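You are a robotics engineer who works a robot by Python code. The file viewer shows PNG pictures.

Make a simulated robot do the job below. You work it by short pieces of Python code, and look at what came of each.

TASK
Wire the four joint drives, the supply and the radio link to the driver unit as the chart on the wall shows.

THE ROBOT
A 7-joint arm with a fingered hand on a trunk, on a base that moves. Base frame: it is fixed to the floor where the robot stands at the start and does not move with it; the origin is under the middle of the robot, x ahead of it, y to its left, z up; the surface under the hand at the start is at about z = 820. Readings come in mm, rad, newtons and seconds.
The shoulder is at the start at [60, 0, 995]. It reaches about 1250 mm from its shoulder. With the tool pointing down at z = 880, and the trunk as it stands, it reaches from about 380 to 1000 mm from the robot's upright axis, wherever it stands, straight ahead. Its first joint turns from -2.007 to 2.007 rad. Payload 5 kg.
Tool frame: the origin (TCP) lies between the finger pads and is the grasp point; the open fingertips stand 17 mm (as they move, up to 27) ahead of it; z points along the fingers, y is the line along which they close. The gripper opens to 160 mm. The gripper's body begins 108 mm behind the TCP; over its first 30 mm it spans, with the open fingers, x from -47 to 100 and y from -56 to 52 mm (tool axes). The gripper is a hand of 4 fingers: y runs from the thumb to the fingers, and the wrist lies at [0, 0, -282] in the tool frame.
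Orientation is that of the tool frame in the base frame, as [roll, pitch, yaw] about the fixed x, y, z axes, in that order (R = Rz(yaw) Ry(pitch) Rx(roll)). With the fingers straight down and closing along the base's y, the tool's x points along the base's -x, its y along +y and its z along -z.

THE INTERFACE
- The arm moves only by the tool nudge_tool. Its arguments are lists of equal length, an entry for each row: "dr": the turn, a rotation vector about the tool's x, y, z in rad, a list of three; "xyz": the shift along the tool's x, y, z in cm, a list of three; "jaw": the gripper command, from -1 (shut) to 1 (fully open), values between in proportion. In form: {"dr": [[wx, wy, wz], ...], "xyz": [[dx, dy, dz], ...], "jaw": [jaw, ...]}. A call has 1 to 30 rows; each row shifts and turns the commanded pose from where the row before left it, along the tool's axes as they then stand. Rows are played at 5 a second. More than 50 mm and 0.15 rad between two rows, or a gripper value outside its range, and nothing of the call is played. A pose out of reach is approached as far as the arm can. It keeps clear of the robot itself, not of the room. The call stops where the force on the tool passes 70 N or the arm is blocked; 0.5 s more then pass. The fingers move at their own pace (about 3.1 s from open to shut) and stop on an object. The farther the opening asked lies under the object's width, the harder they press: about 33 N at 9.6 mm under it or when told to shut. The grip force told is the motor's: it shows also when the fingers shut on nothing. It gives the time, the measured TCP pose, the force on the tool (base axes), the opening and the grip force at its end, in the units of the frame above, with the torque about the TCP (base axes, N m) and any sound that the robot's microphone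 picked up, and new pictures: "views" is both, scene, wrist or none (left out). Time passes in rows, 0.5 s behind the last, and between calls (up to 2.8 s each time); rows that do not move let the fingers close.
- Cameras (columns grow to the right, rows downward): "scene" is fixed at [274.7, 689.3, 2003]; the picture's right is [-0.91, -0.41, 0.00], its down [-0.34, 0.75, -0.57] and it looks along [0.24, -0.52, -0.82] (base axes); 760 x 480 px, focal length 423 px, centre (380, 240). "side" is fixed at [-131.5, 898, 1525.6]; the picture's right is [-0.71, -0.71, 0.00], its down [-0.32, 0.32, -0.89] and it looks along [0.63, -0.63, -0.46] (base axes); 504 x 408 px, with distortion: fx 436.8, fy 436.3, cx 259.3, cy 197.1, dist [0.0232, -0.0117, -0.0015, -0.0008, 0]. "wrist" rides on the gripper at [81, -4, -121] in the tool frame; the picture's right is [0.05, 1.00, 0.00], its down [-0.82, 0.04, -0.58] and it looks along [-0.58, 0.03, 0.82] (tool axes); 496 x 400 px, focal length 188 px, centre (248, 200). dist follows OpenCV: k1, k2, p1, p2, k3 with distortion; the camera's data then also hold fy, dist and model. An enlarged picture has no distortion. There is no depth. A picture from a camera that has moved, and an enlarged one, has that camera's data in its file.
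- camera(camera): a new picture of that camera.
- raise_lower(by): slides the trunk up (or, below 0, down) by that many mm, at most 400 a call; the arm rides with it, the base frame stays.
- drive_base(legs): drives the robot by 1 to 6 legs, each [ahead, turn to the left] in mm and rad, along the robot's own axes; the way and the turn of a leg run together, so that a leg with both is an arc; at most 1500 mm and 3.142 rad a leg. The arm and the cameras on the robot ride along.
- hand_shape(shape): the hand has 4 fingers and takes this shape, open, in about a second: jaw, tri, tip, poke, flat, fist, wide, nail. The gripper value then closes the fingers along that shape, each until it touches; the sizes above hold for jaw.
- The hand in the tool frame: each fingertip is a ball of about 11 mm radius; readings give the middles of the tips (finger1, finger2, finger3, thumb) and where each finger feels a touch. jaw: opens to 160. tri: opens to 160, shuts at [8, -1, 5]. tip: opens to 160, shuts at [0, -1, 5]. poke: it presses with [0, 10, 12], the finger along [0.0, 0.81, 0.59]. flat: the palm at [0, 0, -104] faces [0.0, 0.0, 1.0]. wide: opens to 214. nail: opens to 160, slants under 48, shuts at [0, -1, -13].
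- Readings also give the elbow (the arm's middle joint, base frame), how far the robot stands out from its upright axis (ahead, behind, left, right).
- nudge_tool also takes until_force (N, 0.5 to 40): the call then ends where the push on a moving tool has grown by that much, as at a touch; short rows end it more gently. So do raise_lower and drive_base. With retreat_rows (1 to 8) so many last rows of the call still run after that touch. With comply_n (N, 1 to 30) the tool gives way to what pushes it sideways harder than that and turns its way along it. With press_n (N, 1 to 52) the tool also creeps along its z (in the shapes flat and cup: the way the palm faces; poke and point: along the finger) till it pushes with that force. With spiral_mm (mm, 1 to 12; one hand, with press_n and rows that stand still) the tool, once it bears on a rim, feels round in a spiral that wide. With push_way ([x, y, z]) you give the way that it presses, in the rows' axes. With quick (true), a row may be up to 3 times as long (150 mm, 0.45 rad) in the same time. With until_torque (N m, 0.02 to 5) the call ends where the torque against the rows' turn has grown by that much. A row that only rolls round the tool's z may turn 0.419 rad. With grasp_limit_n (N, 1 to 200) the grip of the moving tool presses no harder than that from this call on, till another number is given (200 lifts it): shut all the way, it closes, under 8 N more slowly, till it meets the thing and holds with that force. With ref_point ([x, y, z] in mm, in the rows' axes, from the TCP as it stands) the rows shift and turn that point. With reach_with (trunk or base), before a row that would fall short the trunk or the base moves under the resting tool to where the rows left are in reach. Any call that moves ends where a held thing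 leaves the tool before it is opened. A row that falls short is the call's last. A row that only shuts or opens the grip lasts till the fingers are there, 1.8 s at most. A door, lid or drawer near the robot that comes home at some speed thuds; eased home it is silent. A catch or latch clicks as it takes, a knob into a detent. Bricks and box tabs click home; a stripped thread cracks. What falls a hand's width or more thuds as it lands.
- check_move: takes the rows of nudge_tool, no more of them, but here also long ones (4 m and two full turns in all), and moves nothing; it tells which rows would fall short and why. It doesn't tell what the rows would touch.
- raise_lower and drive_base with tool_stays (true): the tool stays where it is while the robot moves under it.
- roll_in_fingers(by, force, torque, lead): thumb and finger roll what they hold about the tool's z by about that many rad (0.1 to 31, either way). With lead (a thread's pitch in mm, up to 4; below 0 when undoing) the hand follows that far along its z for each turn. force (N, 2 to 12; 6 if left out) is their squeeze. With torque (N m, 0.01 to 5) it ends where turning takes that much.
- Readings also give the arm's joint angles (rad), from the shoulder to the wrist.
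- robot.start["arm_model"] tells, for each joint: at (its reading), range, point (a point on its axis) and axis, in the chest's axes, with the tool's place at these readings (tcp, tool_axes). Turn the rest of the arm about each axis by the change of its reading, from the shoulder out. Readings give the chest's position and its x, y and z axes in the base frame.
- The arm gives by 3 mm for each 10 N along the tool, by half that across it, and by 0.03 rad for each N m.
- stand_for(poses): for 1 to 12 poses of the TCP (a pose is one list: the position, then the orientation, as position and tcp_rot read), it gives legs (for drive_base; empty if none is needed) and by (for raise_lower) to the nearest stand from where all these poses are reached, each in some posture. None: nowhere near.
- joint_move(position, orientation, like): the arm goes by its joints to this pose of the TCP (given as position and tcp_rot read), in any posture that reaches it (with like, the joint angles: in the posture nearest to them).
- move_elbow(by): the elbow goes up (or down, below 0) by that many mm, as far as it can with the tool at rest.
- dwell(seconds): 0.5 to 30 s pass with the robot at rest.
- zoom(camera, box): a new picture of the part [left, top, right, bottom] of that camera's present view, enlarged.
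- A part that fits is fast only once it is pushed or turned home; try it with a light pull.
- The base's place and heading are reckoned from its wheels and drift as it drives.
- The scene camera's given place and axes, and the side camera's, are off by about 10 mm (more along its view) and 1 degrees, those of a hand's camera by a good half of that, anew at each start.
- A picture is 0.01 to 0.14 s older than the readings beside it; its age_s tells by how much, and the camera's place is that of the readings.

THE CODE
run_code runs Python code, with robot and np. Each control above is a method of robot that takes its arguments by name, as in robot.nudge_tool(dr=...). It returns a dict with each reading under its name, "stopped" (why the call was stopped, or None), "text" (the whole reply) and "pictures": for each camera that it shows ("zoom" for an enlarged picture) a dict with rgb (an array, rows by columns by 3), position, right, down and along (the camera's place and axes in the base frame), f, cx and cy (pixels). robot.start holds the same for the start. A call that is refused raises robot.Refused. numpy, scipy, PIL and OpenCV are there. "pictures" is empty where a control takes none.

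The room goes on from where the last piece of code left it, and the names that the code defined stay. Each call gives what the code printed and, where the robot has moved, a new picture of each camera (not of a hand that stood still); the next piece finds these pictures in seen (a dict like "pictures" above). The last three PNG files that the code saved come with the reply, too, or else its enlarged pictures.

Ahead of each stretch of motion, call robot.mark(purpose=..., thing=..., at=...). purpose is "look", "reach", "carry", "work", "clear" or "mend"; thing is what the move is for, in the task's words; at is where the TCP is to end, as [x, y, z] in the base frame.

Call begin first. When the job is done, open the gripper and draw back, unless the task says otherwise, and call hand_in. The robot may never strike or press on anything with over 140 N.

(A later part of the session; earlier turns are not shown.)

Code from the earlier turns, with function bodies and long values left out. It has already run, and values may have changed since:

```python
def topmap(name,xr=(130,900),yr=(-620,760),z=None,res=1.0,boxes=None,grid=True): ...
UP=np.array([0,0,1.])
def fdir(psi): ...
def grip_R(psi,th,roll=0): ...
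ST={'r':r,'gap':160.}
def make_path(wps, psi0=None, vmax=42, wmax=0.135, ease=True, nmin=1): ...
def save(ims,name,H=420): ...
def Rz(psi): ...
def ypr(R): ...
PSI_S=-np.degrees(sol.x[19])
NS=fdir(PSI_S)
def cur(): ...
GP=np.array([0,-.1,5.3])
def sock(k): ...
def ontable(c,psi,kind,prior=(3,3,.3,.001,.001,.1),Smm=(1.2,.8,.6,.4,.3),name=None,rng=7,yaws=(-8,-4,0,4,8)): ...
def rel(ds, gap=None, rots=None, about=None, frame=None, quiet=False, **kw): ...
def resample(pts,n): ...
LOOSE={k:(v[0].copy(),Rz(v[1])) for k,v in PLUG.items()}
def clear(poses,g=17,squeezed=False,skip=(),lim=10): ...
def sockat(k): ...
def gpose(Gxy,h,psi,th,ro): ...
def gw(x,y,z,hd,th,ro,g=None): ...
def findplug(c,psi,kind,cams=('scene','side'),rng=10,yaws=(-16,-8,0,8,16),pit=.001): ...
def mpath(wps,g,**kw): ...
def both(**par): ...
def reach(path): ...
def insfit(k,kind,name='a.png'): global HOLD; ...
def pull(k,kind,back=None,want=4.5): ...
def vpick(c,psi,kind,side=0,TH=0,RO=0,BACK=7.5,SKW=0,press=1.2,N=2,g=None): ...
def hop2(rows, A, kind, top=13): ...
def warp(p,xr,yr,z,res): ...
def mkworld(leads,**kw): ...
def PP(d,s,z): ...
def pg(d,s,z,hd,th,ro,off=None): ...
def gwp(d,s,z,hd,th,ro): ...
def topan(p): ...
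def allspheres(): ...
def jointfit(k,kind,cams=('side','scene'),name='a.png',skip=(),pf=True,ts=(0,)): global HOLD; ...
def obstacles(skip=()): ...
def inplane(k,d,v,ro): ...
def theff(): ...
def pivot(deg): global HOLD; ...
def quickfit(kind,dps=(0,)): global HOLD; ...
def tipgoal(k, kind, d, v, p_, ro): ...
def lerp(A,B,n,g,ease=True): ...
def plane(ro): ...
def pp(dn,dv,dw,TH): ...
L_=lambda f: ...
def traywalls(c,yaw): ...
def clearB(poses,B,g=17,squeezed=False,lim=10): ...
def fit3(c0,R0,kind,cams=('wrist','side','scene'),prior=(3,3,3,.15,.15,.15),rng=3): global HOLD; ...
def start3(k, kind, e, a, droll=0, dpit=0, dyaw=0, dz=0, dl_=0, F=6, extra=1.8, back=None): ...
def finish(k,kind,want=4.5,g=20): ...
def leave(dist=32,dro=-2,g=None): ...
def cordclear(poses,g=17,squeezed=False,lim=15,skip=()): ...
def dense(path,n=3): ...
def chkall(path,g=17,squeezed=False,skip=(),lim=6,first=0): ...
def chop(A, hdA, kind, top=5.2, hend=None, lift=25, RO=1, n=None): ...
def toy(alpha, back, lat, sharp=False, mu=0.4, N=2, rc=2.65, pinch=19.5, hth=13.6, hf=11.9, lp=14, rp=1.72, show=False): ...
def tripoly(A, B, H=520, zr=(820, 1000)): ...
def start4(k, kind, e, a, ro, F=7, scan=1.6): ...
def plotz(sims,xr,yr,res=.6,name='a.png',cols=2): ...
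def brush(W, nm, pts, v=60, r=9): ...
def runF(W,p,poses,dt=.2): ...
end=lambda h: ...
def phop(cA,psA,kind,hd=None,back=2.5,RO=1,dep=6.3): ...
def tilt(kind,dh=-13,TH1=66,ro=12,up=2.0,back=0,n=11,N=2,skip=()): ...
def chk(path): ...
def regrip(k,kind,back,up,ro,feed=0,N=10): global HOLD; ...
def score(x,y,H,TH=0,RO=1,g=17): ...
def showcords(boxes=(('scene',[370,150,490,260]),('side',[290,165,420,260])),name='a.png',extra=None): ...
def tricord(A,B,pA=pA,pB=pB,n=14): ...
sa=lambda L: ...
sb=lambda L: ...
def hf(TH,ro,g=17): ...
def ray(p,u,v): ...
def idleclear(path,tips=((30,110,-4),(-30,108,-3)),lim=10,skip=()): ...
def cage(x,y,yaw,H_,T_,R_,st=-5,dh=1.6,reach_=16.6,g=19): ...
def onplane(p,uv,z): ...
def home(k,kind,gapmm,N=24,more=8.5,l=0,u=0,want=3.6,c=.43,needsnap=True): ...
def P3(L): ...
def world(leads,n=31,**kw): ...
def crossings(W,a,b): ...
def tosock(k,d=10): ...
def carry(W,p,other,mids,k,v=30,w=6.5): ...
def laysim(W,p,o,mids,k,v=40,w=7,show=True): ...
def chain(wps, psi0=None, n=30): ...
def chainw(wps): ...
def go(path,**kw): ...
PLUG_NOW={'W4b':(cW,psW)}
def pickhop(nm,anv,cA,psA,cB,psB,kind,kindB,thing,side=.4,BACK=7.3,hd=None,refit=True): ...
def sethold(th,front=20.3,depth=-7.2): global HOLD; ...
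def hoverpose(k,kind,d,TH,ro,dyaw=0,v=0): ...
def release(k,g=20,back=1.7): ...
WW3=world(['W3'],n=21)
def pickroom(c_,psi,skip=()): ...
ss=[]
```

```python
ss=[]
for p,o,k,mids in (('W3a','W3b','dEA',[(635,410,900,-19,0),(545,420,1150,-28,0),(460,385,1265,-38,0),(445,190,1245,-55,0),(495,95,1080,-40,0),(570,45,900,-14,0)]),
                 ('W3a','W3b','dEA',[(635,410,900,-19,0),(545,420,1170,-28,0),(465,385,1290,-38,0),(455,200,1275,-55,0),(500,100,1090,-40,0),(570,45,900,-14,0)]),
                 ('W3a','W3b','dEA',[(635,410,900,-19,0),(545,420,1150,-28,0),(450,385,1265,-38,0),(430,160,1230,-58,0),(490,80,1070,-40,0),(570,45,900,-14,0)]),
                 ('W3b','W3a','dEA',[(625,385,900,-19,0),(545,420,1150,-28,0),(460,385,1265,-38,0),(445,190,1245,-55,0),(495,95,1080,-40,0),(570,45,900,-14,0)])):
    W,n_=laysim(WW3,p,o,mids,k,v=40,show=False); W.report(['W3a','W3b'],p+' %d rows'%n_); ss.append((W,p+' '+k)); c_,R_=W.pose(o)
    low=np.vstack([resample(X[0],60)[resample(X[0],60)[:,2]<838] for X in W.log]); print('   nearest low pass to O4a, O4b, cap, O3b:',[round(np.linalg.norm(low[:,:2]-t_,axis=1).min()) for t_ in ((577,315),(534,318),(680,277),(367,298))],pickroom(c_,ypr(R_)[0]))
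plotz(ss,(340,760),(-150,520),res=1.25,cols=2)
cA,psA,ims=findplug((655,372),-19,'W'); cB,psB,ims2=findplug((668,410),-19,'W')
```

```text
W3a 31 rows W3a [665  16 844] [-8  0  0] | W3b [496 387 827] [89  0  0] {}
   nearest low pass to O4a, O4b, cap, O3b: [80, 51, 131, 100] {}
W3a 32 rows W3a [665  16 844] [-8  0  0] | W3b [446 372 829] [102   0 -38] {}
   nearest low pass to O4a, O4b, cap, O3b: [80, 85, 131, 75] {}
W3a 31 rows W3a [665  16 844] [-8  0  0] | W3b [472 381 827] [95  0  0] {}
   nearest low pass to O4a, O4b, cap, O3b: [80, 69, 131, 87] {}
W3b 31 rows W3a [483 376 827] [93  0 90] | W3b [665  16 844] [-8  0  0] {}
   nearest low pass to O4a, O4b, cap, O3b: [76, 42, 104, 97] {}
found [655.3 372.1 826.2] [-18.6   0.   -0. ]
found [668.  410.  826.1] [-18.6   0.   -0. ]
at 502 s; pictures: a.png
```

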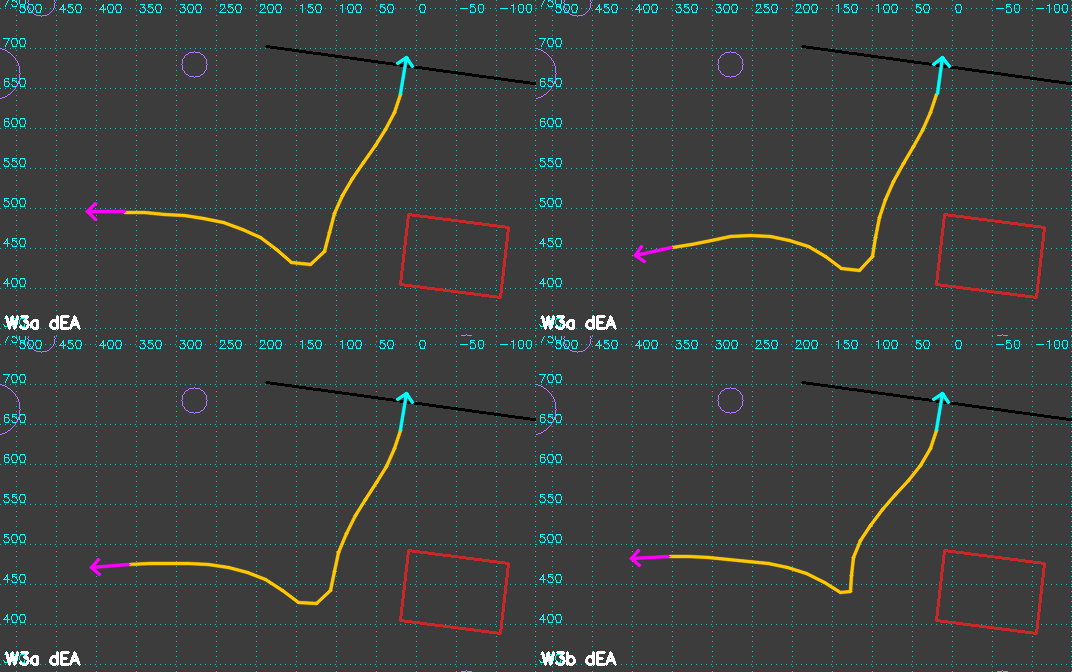

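```python
cA,psA,cB,psB=cB,psB,cA,psA   # A: W3b is picked, B: W3a is the rest
LOOSE['W3b']=(cA,Rz(psA)); LOOSE['W3a']=(cB,Rz(psB)); ST['gap']=18; ST['cmd']=cur()
P_,R_=cur(); G_=P_+R_@GP; G0=cA-fdir(psA)*6.8
appr=[gw(G_[0]-18,G_[1]+3,853,-11,58,17.5,18),gw(G_[0]-36,G_[1]+30,868,-11,54,14,18),gw(595,90,920,-13,36,8,17),gw(625,300,935,-17,10,3,17),gw(655,400,895,-18.6,1,1,16.5),gw(G0[0],G0[1],862,psA,0,1,16.4)]
path=make_path(appr); chkall(path,g=18,lim=6); print(chk(path))
GB=cB-fdir(psB)*2.5
for dh,ro in ((0,12),(8,12),(-10,12),(0,14)):
    ps=[gpose(GB,20,psB+dh*f_,67*f_,1+(ro-1)*f_**.8) for f_ in np.linspace(0,1,8)]; print(dh,ro,clear(ps,g=10,skip=('W3a','W3b'),lim=7))
up3=[gw(640,378,890,-19,62,11),gw(545,420,1150,-28,58,6),gw(462,385,1272,-38,60,4),gw(445,190,1255,-55,60,4),gw(497,95,1082,-42,56,8),gw(570,48,905,-16,55,17),gwp(42,144,846,PSI_S-2,57,22)]
print(chainw(appr+[gw(*GB[:2],840,psB,0,1),gw(*GB[:2],840,psB,35,7),gw(*GB[:2],840,psB,67,12)]+up3))
```

```text
15 rows {'dEB/ftip': 2.9, 'dMB/ftip': 0.8, 'dMB/ttip': 0.3, 'dMBboot/ftip': 4.8, 'dMBboot/ttip': 3.9, 'EM/f1': 1.6, 'EMboot/f1': 2.0} {'O1up/f1': 2.1}
every row is in reach
0 12 {'table/tnail': 2.3, 'table/ttip': 4.2, 'table/tDIP': 3.8, 'O4a/f3': 6.9}
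8 12 {'table/tnail': 2.3, 'table/ttip': 4.2, 'table/tDIP': 3.8}
-10 12 {'table/tnail': 2.3, 'table/ttip': 4.2, 'table/tDIP': 3.8, 'O4a/f3': 5.0}
0 14 {'table/tnail': 1.9, 'table/ttip': 3.6, 'table/tDIP': 2.7, 'table/tMCP': 5.3}
every row is in reach
at 502 s; pictures: scene, wrist, side
```

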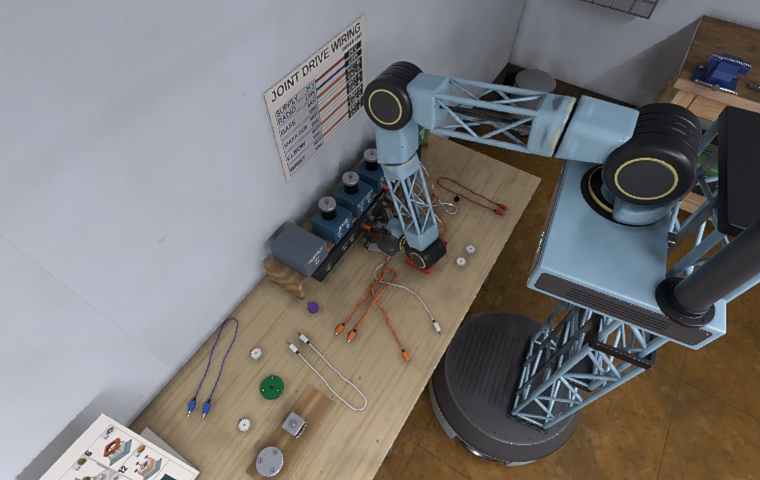

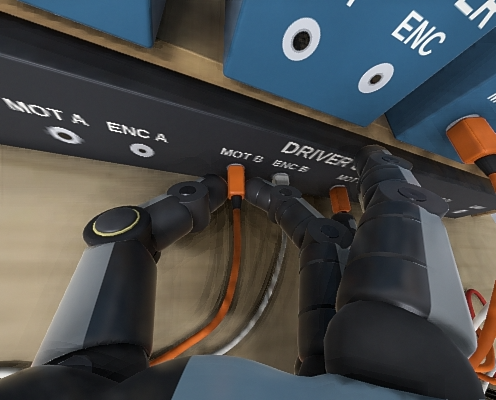

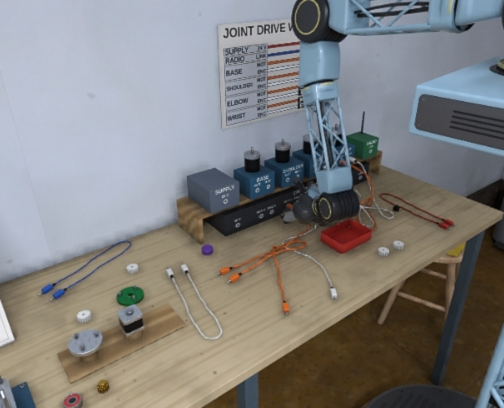

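```python
A=ST['cmd']
robot.mark(purpose='reach',thing='shoulder encoder lead (white), first plug',at=path[-1][0].round().tolist())
r=go([(A[0]-A[1][:,2]*1.5,A[1],18)]+path)
cA,psA,i1=ontable(cA,psA,'W'); cB,psB,i2=ontable(cB,psB,'W'); save([i1,i2],'a.png',420)
```

```text
16 rows: every row is in reach
t 505.4 P [659.8 412.4 866.3] ang [-18.6  -0.3   1.2] F [-0.4, 0.5, 0.2] T [0.01, 0.01, 0.01] gap 18.0 grip 0.1 stop None
    fingertips: [[30.5, 121.6, -12.4], [-0.2, 19.8, 6.5], [-29.7, 124.8, -15.0], [0.4, -21.2, 4.0]]
    joint angles: [-0.113, 1.541, 0.799, 1.365, 1.815, -0.85, 0.119]
    elbow: [551.6, 85.4, 1453.6]
    joints allow a turn about the tool's z of: [3.316, -3.142]
    off aim [-1.62  0.31 -2.11] [-0.37  0.3  -0.02]
on table [667.78 407.96 825.95] [-18.7  -0.   -0. ]
on table [655.18 369.89 826.  ] [-18.6  -0.    0. ]
at 505 s; pictures: scene, wrist, side, a.png
```

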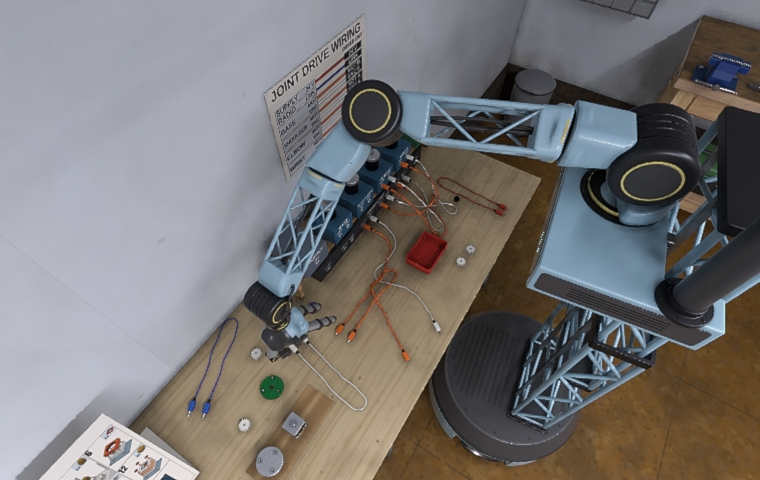

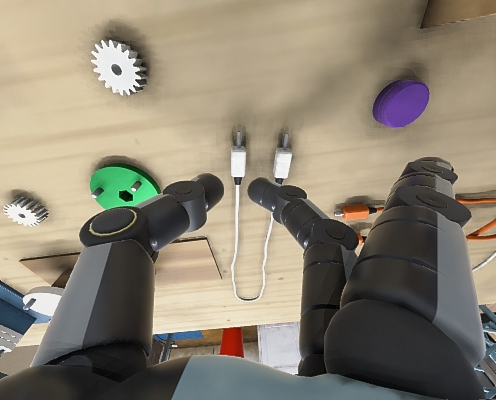

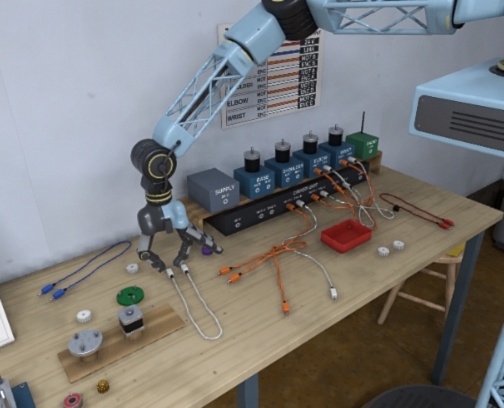

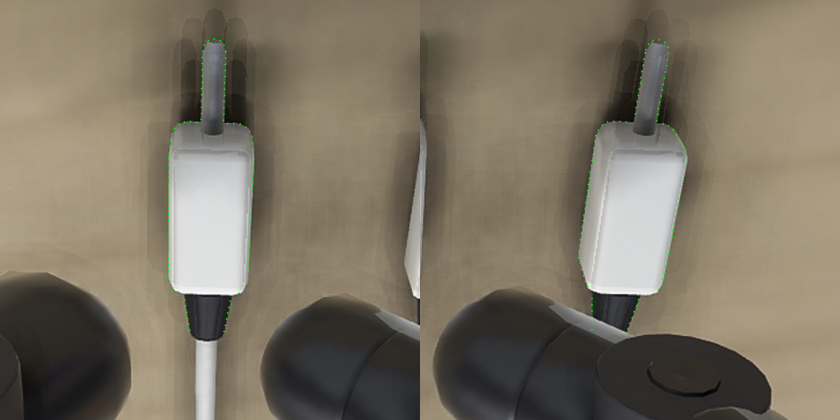

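```python
ok=pickhop('W3b','W3a',cA,psA,cB,psB,'W','W','shoulder encoder lead (white), first plug',BACK=7)
A,hd0,*_=ST['G']; print(chainw([gw(A[0],A[1],840,hd0,t,1+11*t/67) for t in (20,40,55,67)]))
```

```text
9 rows: every row is in reach
t 507.7 P [662.1 410.1 839.9] ang [-18.5  -0.1   0.9] F [-0.3, 1.2, 3.0] T [0.09, -0.03, 0.01] gap 11.3 grip 2.0 stop None
    mean force: [0.51, 0.85, 3.2]
    fingertips: [[30.3, 116.3, -6.9], [-0.4, 15.1, 5.4], [-29.8, 116.0, -8.1], [-0.4, -18.2, 3.8]]
    touch: [-, [-0.3, 6.1, 6.0], -, [0.4, -15.3, 14.0]]
    joint angles: [-0.119, 1.581, 0.785, 1.326, 1.799, -0.829, 0.11]
    elbow: [550.7, 87.4, 1431.6]
    joints allow a turn about the tool's z of: [3.316, -3.142]
    off aim [-0.47 -0.02  0.74] [-0.04  0.06  0.02]
   tip heights f1 27.9 f2 13.7 f3 29.1 thumb 14.7
plug [667.4 408.6 826.8] [-18.6  -0.    0.1] tool c [ 5.68 -0.33 12.25] h by touch [0.8, 10.1]
   over top: finger -0.0 thumb 1.4 | from front: 18.7 18.7
on table [654.46 370.18 826.6 ] [-18.7  -0.    0. ]
{'W3a/ftip': 1.3, 'W3a/ttip': 1.6} {}
10 rows: every row is in reach
t 509.8 P [652.7 370.  844. ] ang [-18.6  -0.5   1.4] F [-0.3, 0.6, 1.6] T [-0.04, -0.02, 0.0] gap 11.1 grip 1.9 stop None
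    fingertips: [[30.3, 118.2, -9.0], [-0.4, 15.1, 5.4], [-29.9, 115.7, -6.5], [-0.1, -17.2, 3.6]]
    touch: [-, [-0.5, 7.0, 6.1], -, [-0.1, -5.3, 3.5]]
    joint angles: [-0.059, 1.545, 0.761, 1.426, 1.773, -0.801, 0.138]
    elbow: [556.6, 60.7, 1447.1]
    joints allow a turn about the tool's z of: [3.491, -3.142]
    off aim [ 0.58 -1.73 -0.99] [-0.39  0.48  0.13]
   tip heights f1 35.4 f2 18.4 f3 33.2 thumb 19.4
plug [658.5 366.7 839.7] [-19.2  -0.7  -0.5] tool c [6.1  0.51 3.92] h by touch [0.8, -0.3]
   over top: finger -8.3 thumb -6.8 | from front: 19.0 19.3
every row is in reach
at 510 s; pictures: scene, wrist, side, a.png
```

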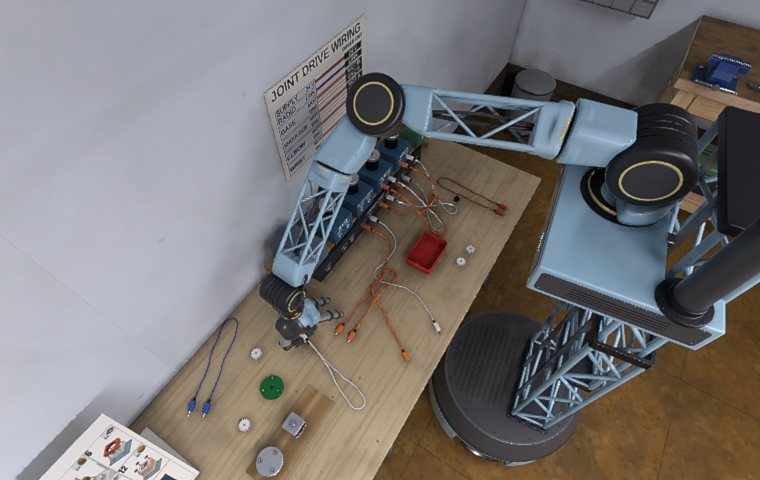

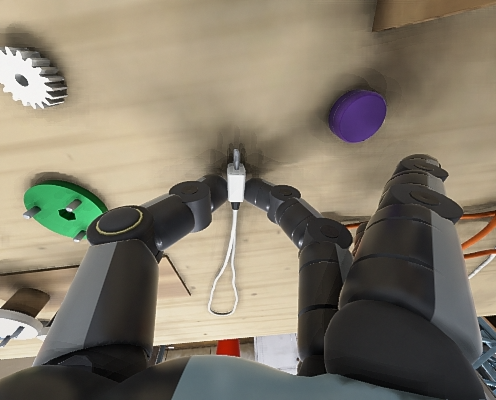

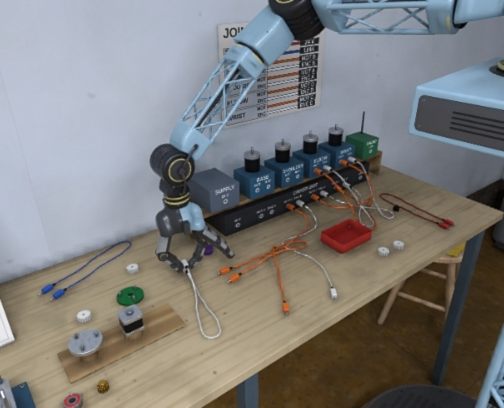

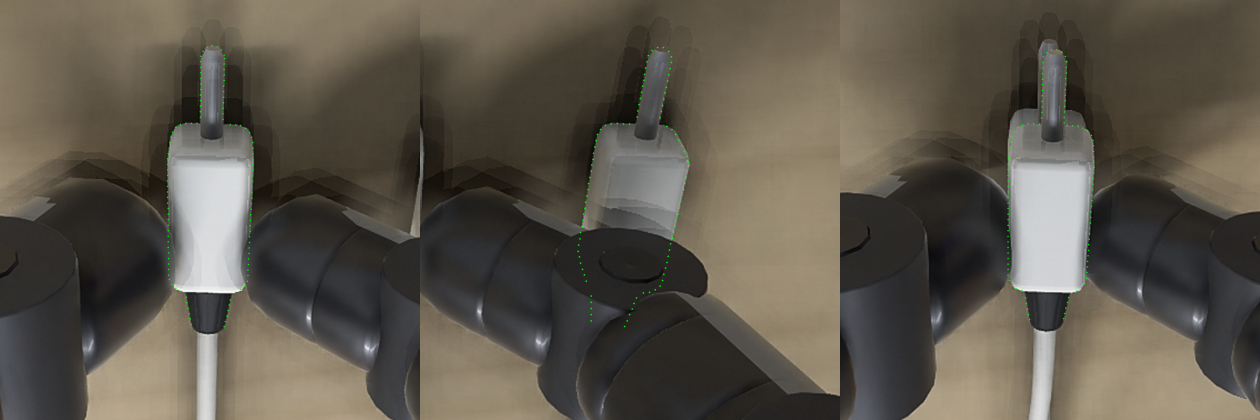

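```python
cc,RR=tilt('W',dh=0,TH1=66,ro=11.5,up=1.7,N=1.8,skip=('W3a',))
sethold(60,19.2)
hv=hoverpose('dEA','W',10,57.5,21.5,-2)
path=mpath([gw(642,376,885,-19,62,11),gw(545,420,1150,-28,58,6),gw(462,385,1272,-38,60,4),gw(445,190,1255,-55,60,4),gw(497,95,1082,-42,56,8),gw(572,50,905,-16,55,17),gw(606,30,858,-11,57,20.5),hv],0,vmax=41)
chkall(path,g=10,squeezed=True,skip=('W3a',),lim=7,first=1); print(chk(path))
```

```text
{'table/tnail': 3.1} {}
12 rows: every row is in reach
t 512.6 P [647.4 372.8 842.9] ang [-18.6  65.6  11.9] F [0.4, -0.3, 0.4] T [-0.01, 0.03, -0.01] gap 7.7 grip 1.0 stop None
    fingertips: [[30.5, 115.8, -7.1], [0.2, 13.9, 6.4], [-31.0, 116.2, -8.7], [0.3, -16.0, 3.5]]
    touch: [-, [1.0, 8.1, 6.3], -, [-2.3, -5.5, 5.2]]
    joint angles: [-0.696, 1.635, 0.288, 1.428, 1.148, -1.381, 1.141]
    elbow: [431.2, 328.0, 1394.4]
    joints allow a turn about the tool's z of: [2.094, -4.189]
    off aim [-0.28 -0.1  -0.41] [-0.36  0.35 -0.15]
   tip heights f1 76.6 f2 23.0 f3 22.4 thumb 18.1
quick: score 0.60 th_eff 56.5   over top: finger -7.2 thumb -8.3 | from front: 17.6 20.2
plug [657.  369.1 843.5] [-16.6  -6.5   2.3] th_eff 58.9 skew 0.8   over top: finger -5.5 thumb -12.4 | from front: 18.1 19.4
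   over top: finger -7.7 thumb -6.7 | from front: 18.3 20.2
31 rows {'table/tnail': 5.3, 'table/ttip': 6.4} {}
every row is in reach
at 513 s; pictures: scene, wrist, side, a.png
```

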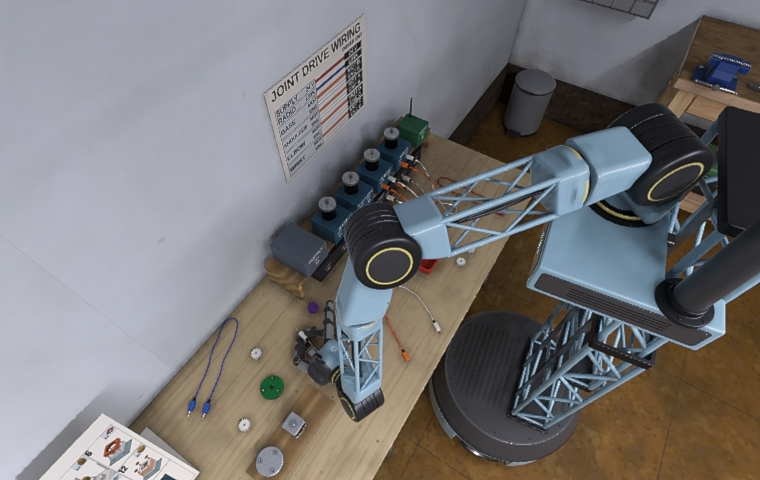

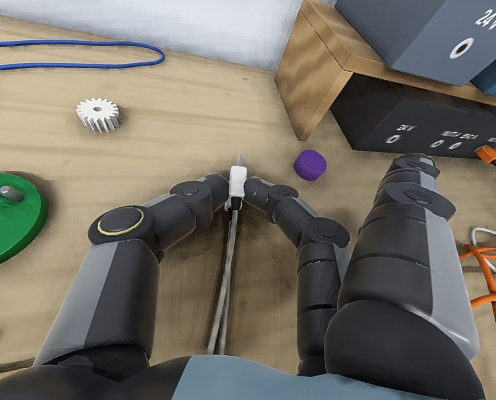

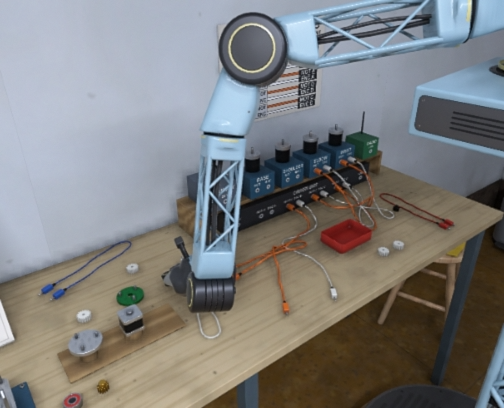

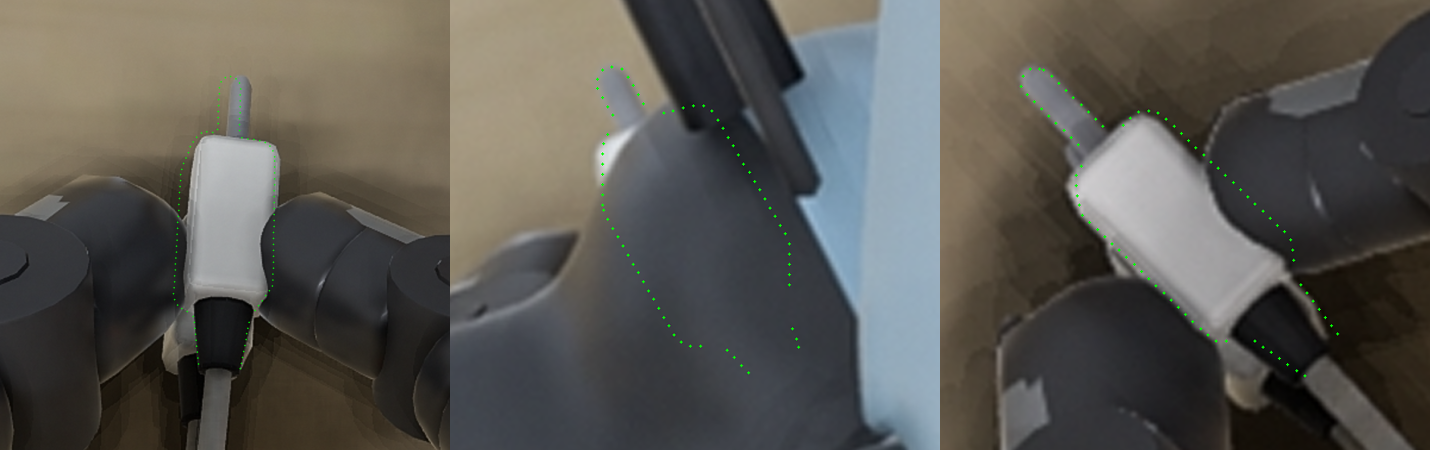

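```python
A=ST['cmd']; LOOSE.pop('W3a',None)
robot.mark(purpose='carry',thing='shoulder encoder lead (white) to driver ENC A',at=path[-1][0].round().tolist())
r=go([(A[0]+UP*1.5,A[1],0)]+path,grasp_limit_n=10)
if not r['stopped']: quickfit('W',dps=(-6,0,6)); e,a=jointfit('dEA','W')
```

```text
32 rows: every row is in reach
t 521.3 P [629.5  21.1 848.8] ang [-9.6 57.2 21.7] F [-1.1, -0.4, 0.1] T [-0.02, 0.01, 0.01] gap 7.0 grip 10.1 stop None
    fingertips: [[29.9, 99.8, 2.9], [-0.3, 12.1, 6.2], [-30.1, 94.2, 3.9], [-0.3, -15.4, 3.0]]
    touch: [-, [-0.2, 7.1, 4.7], -, [-1.1, -6.2, 4.4]]
    joint angles: [-0.363, 1.55, -0.026, 1.984, 0.644, -1.326, 1.424]
    elbow: [527.3, 175.9, 1430.9]
    joints allow a turn about the tool's z of: [2.443, -2.094]
    off aim [-1.17 -0.05  1.81] [-0.2   0.1   0.11]
quick: score 0.52 th_eff 52.8   over top: finger -6.9 thumb -7.5 | from front: 18.3 19.4
panel shift [-0.35 -0.69  1.12] turn [ 0.03  0.01 -0.06] R 7.13 BE:31/0.03 SM:48/0.03 SE:48/0.04 d24:48/0.03 dMA:48/0.03
pts [116, 15, 45] th_eff 52.5 skew 1.0   over top: finger -7.1 thumb -8.8 | from front: 17.9 19.0
dEA pin tip: in -11.71 left 1.79 up 5.43 | yaw 1.0 pitch(up) 4.3
at 521 s; pictures: scene, wrist, side, a.png
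```

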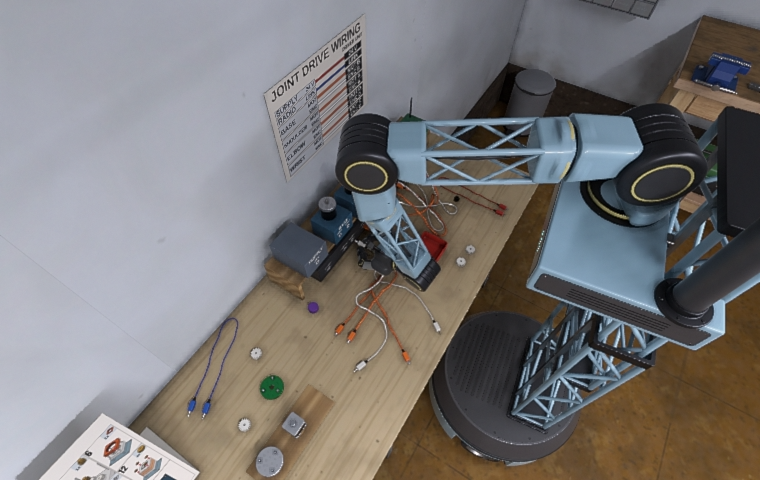

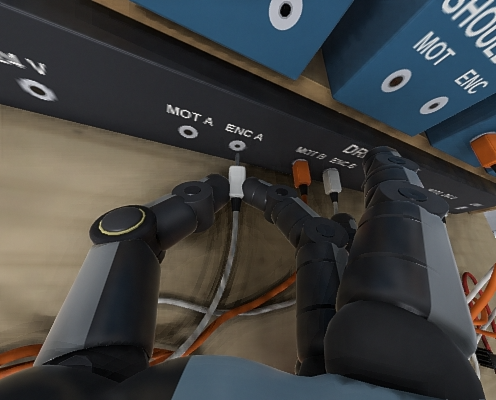

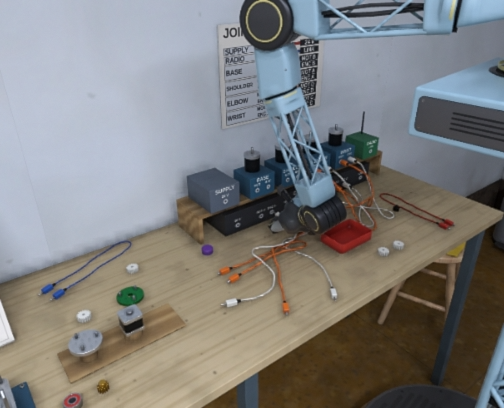

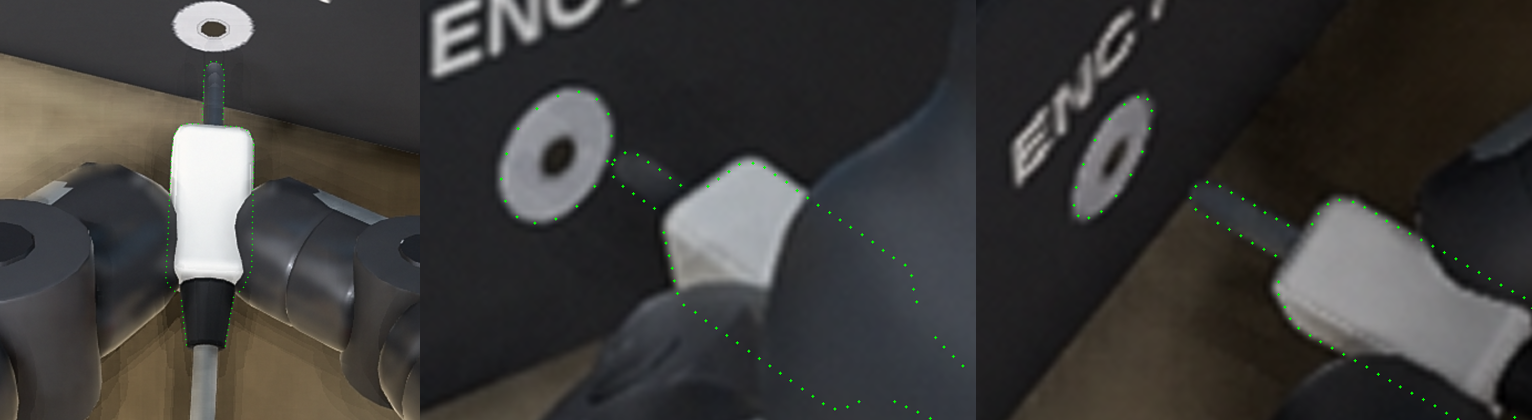

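```python
robot.mark(purpose='work',thing='plug into driver ENC A: start the pin',at=sockat('dEA'))
r=start3('dEA','W',e,a,dpit=-1); g_=insfit('dEA','W')
```

```text
t 523.1 P [648.1  18.3 845.6] ang [-9.2 56.1 21.9] F [-4.3, 1.1, -0.3] T [0.01, 0.04, -0.04] gap 7.1 grip 10.4 stop None
    fingertips: [[29.9, 99.8, 2.9], [-0.4, 12.4, 5.0], [-30.1, 94.2, 3.9], [-0.3, -15.4, 3.0]]
    touch: [-, [0.2, 7.0, 4.9], -, [-0.6, -6.3, 3.9]]
    joint angles: [-0.354, 1.543, -0.042, 1.948, 0.634, -1.271, 1.4]
    elbow: [530.4, 171.4, 1439.6]
    joints allow a turn about the tool's z of: [2.443, -2.094]
    F panel [-4.4  0.5 -0.3]
panel shift [-0.99 -0.95  1.41] turn [ 0.13  0.01 -0.07] R 7.12 BE:48/0.04 SM:48/0.04 SE:48/0.03 d24:38/0.05 dMA:48/0.03
dEA body to face 7.10 mm | yaw -0.4 pitch(up) 0.5 tool c [4.18 0.75 8.25]
   over top: finger -7.6 thumb -9.0 | from front: 17.3 18.6
at 523 s; pictures: scene, wrist, side, a.png
```

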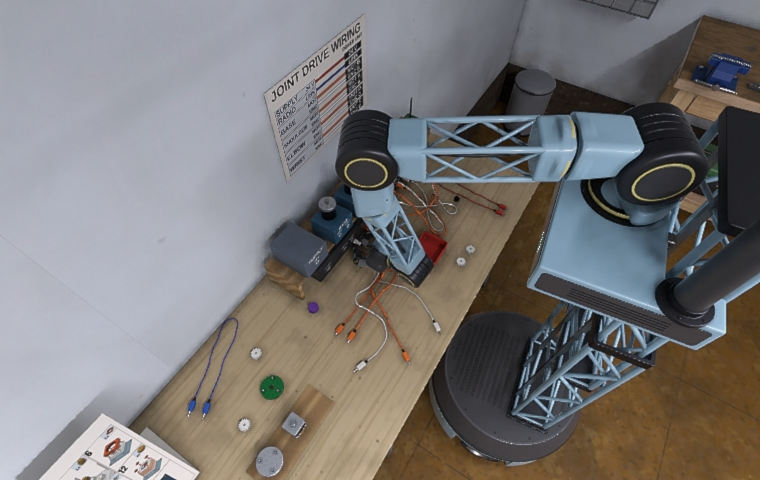

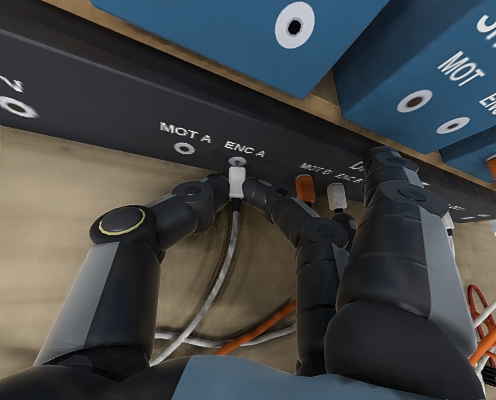

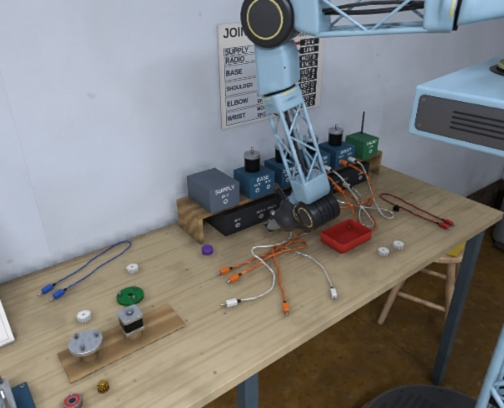

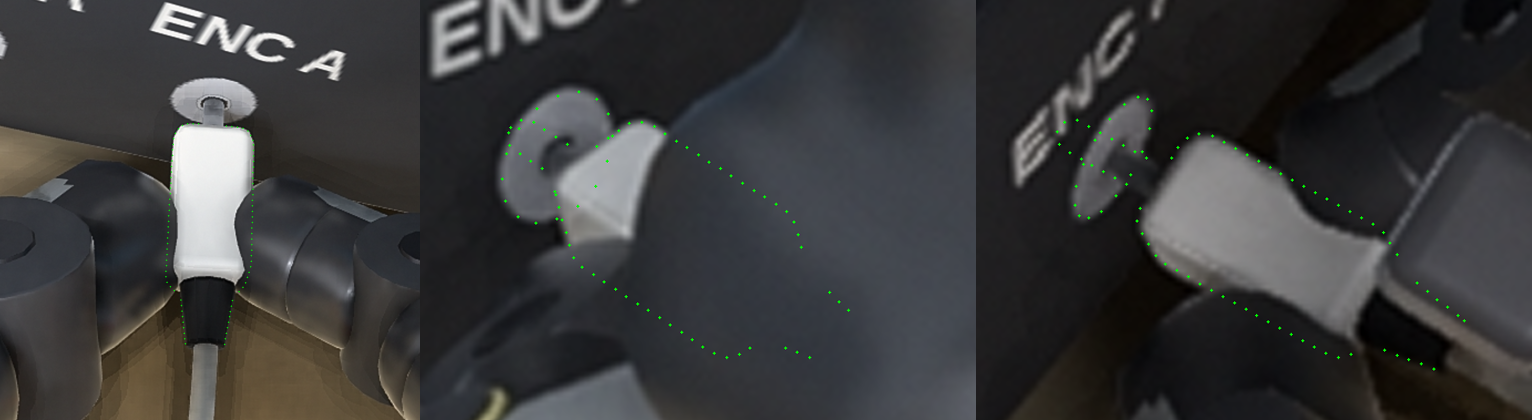

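```python
ST['unroll']=0; ST['gopen']=18.5
def release(k,g=20,back=1.7):
    robot.mark(purpose='clear',thing='plug in '+k,at=(np.array(sockat(k))-NS*25+UP*12).round().tolist())
    u=ST.get('unroll',0); P_,R_=cur(); g=ST.get('gopen',g)
    if u: return rel([[back,0,0]]*3,gap=[ST['gap'],g,g],rots=[[u*.7,0,0],[u,0,0],[u,0,0]],about=P_+R_@GP,quiet=True,grasp_limit_n=2)
    return rel([[back,0,0]]*3,gap=[ST['gap'],g,g],quiet=True,grasp_limit_n=2)
ok=home('dEA','W',7.1,N=22,more=6.3,c=.48); print(ok)
```

```text
t 524.8 P [655.8  17.7 844.7] ang [-9.1 55.9 21.9] F [-15.3, 1.7, 0.9] T [0.01, 0.06, -0.02] gap 6.7 grip 22.1 stop None
    fingertips: [[30.2, 94.9, 4.1], [0.4, 11.2, 5.3], [-29.9, 95.2, 5.1], [-0.9, -14.3, 2.8]]
    touch: [-, [0.5, 6.4, 5.8], -, [0.0, -6.2, 3.2]]
    joint angles: [-0.347, 1.538, -0.045, 1.936, 0.63, -1.251, 1.389]
    elbow: [529.9, 169.3, 1441.7]
    joints allow a turn about the tool's z of: [2.618, -2.094]
    heard: snap
    F panel [-15.4  -0.4   0.9]
panel shift [-0.87 -1.16  1.  ] turn [-0.02  0.08 -0.04] R 7.12 BE:48/0.04 SM:48/0.03 SE:48/0.03 d24:32/0.05 dMA:48/0.02
dEA body to face -1.22 mm | yaw -0.1 pitch(up) 0.2 tool c [4.64 0.75 8.83]
   over top: finger -8.2 thumb -8.3 | from front: 18.2 19.3
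t 526.0 back 9.1 pull [ 1.  -1.7  0.6] []
panel shift [-0.67 -1.1   0.44] turn [-0.06  0.06 -0.01] R 7.11 BE:48/0.04 SM:48/0.03 SE:48/0.03 d24:34/0.04 dMA:48/0.02
dEA body to face -1.06 mm | yaw -0.6 pitch(up) 0.9 tool c [4.57 0.86 9.87]
t 527.3 back 1.1 pull [ 3.5 -1.2  1.3] []
panel shift [-0.63 -1.19  0.39] turn [-0.06  0.05 -0.01] R 7.12 BE:48/0.04 SM:48/0.03 SE:48/0.03 d24:34/0.05 dMA:48/0.02
dEA body to face -1.15 mm | yaw -0.4 pitch(up) 1.0 tool c [ 4.84  0.79 10.01]
held 3.5 N; let go 19.3 ['EE', 'EM', 'WE', 'WM', 'dEA', 'dEB', 'dEC', 'dED', 'dMB', 'dMC', 'dMD']
True
at 529 s; pictures: scene, wrist, side, a.png, b.png
```

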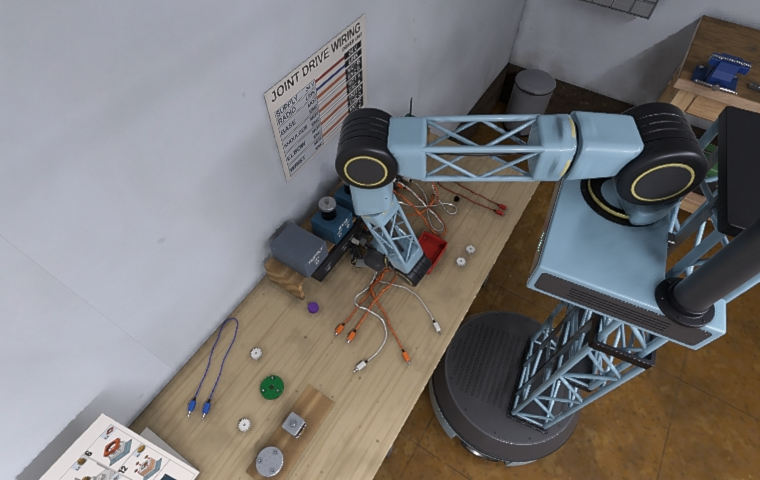

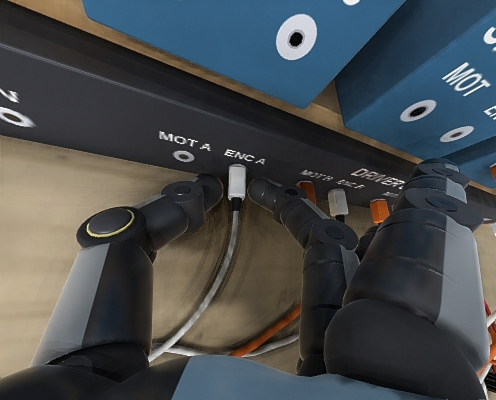

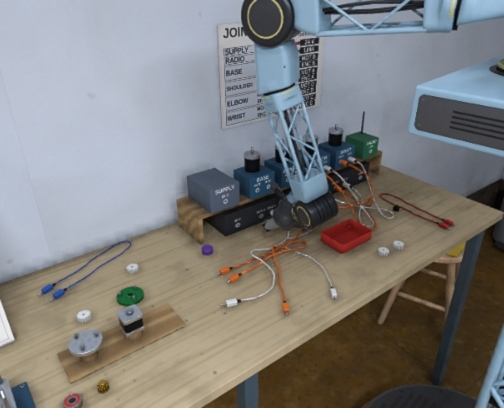

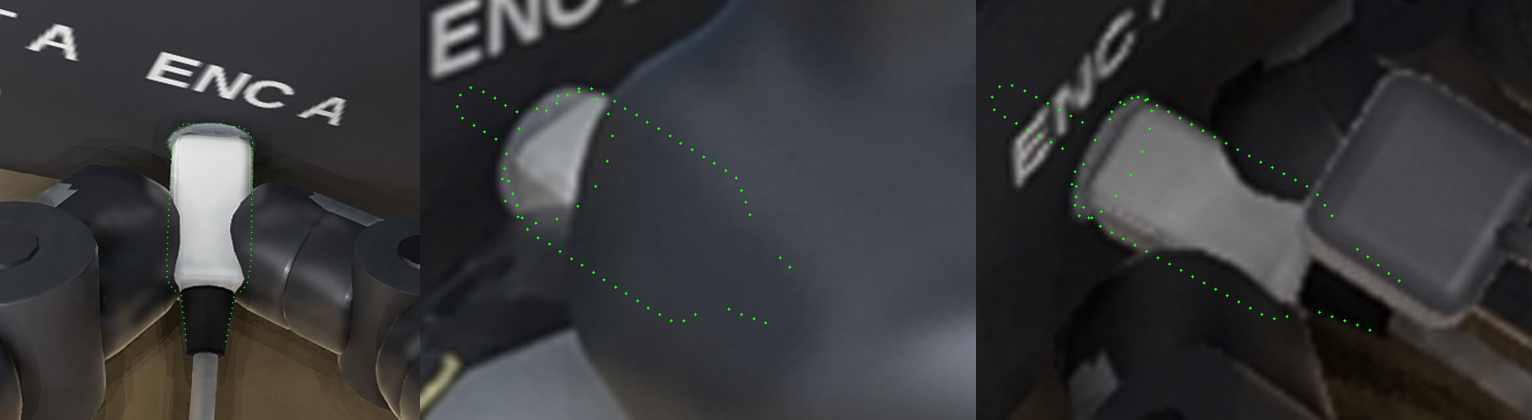

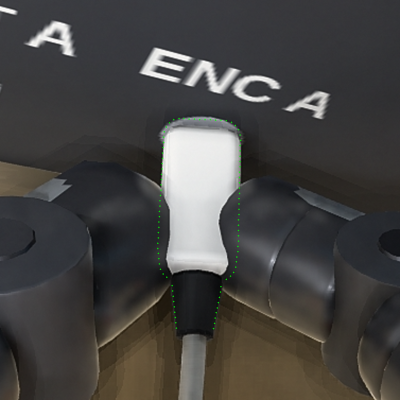

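```python
topmap('b.png',xr=(275,760),yr=(-120,560),res=.55)
cA,psA,ims=findplug((468,372),100,'W',rng=16,yaws=(-24,-16,-8,0,8,16,24))
for k_ in ('O4a','O4b','O3b','W4b'):
    c_,p_,im_=findplug(PLUG_NOW[k_][0],PLUG_NOW[k_][1],k_[0]); LOOSE[k_]=(c_,Rz(p_)); PLUG_NOW[k_]=(c_,p_)
    if k_=='O4b': ims+=im_
save(ims,'a.png',350)
```

```text
found [470.3 374.3 826.2] [63.5 -0.  -0. ]
found [574.6 303.8 826.2] [79.7 -0.  -0. ]
found [532.9 308.9 827.6] [86.  0. -0.]
found [366.7 298.2 826.3] [139.1  -0.    0. ]
found [318.5 178.  826.4] [135.9  -0.    0. ]
at 529 s; pictures: b.png, a.png
```

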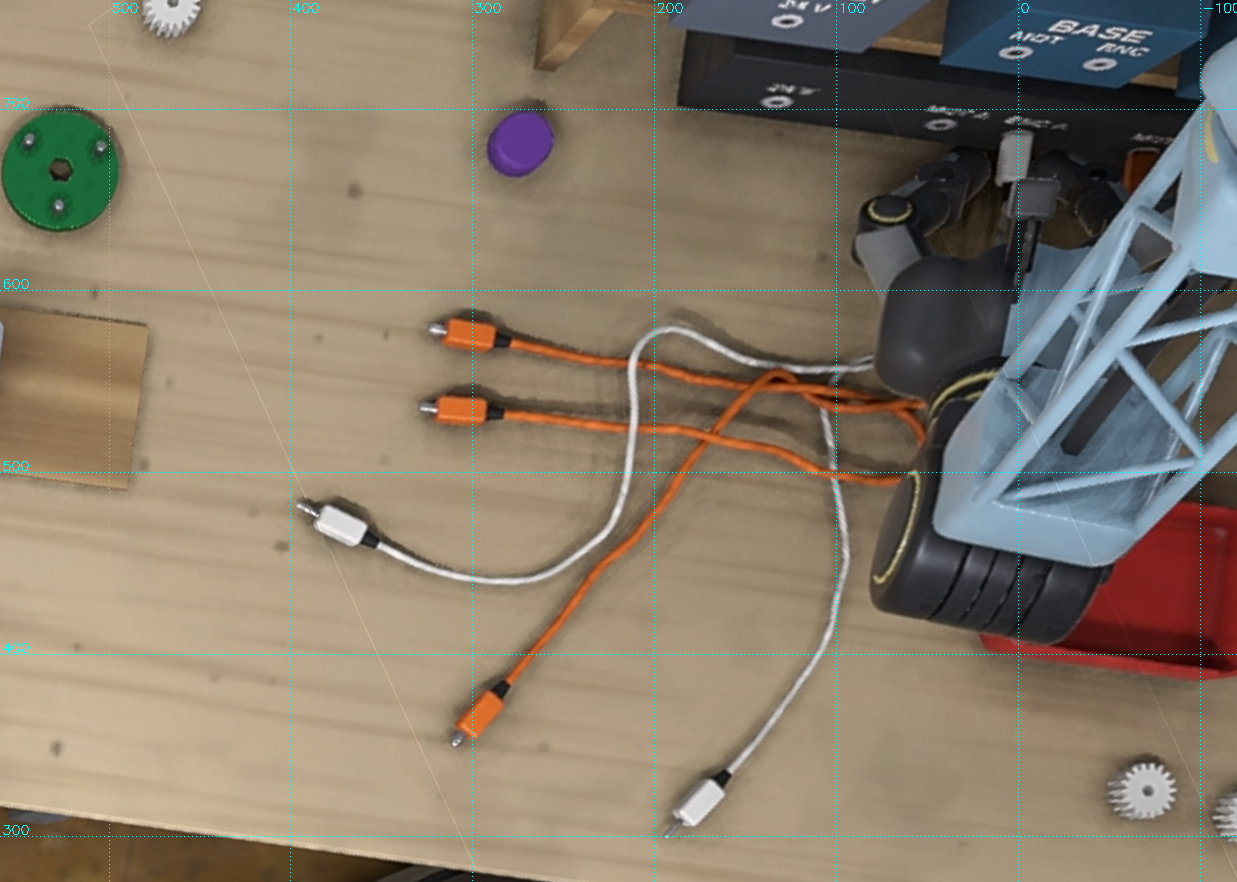

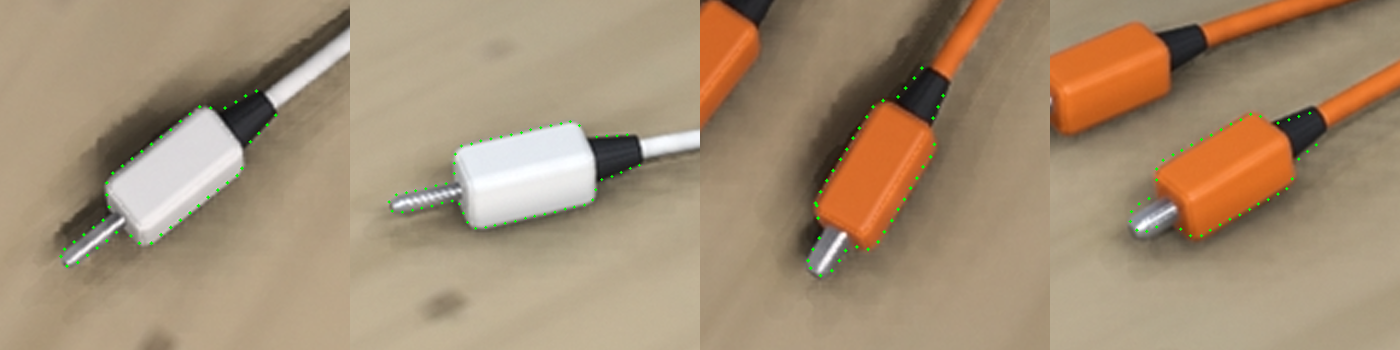

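```python
LOOSE['W3a']=(cA,Rz(psA)); cB,psB=PLUG_NOW['O4b']
P_,R_=cur(); G_=P_+R_@GP; G0=cA-fdir(psA)*6.8
appr=[gw(G_[0]-18,G_[1]+3,855,-9,55,20,18.5),gw(G_[0]-40,G_[1]+22,876,-6,50,16,18.5),gw(570,130,925,12,30,8,17),gw(495,300,925,48,7,2,17),gw(469,362,890,62,1,1,16.5),gw(G0[0],G0[1],862,psA,0,1,16.4)]
path=make_path(appr); chkall(path,g=18,lim=6); print(chk(path))
GB=cB-fdir(psB)*2.5
for h_,dh,ro in ((68,0,11),(68,-8,11),(76,-8,11)):
    ps=[gpose(GB,20,h_+dh*f_,66*f_,1+(ro-1)*f_**.8) for f_ in np.linspace(0,1,8)]; print(h_,dh,ro,clear(ps,g=10,skip=('W3a',),lim=7))
T=sock('SE')-NS*19
for t in (48,54):
    for ro in (27,32):
        R=grip_R(PSI_S,t,ro); pose=(T-R@GP,R); f_=lambda d:{k:v for k,v in d.items() if not (k.startswith('module') and ('tip' in k or 'nail' in k))}
        print(t,ro,f_(clear([pose],g=10,squeezed=True,skip=('SE',),lim=10)),f_(clear([pose],g=19,skip=('SE',),lim=8)),cordclear([pose],g=10,squeezed=True,lim=6))
car=[gw(528,295,885,62,62,11),gw(515,220,990,40,54,14),gw(540,60,1020,8,50,22),gw(585,-60,965,-6,52,28),gwp(42,39,938,PSI_S,53,29)]
print(chainw(appr+[gw(*GB[:2],840,68,0,1),gw(*GB[:2],840,68,35,7),gw(*GB[:2],840,66,66,11)]+car))
```

```text
15 rows {'table/tnail': 4.7, 'dEA/ftip': 0.9, 'dEA/ttip': -0.4, 'dEAboot/ftip': 5.1, 'dEAboot/ttip': 3.3} {}
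every row is in reach
68 0 11 {'table/tnail': 2.4, 'O4b/ftip': -0.4, 'O4b/ttip': -2.0, 'O4b/tnail': 4.9, 'table/ttip': 4.5, 'table/tDIP': 4.7}
68 -8 11 {'table/tnail': 2.4, 'O4b/ftip': -0.4, 'O4b/ttip': -2.8, 'O4b/tnail': 2.9, 'table/ttip': 4.5, 'table/tDIP': 4.7}
76 -8 11 {'table/tnail': 2.4, 'O4b/ftip': 0.0, 'O4b/ttip': -2.0, 'table/ttip': 4.5, 'O4b/tnail': 4.9, 'table/tDIP': 4.7}
48 27 {'module/f1': 8.2} {} {}
48 32 {} {} {}
54 27 {} {} {}
54 32 {} {} {}
every row is in reach
at 529 s; pictures: scene, wrist, side
```

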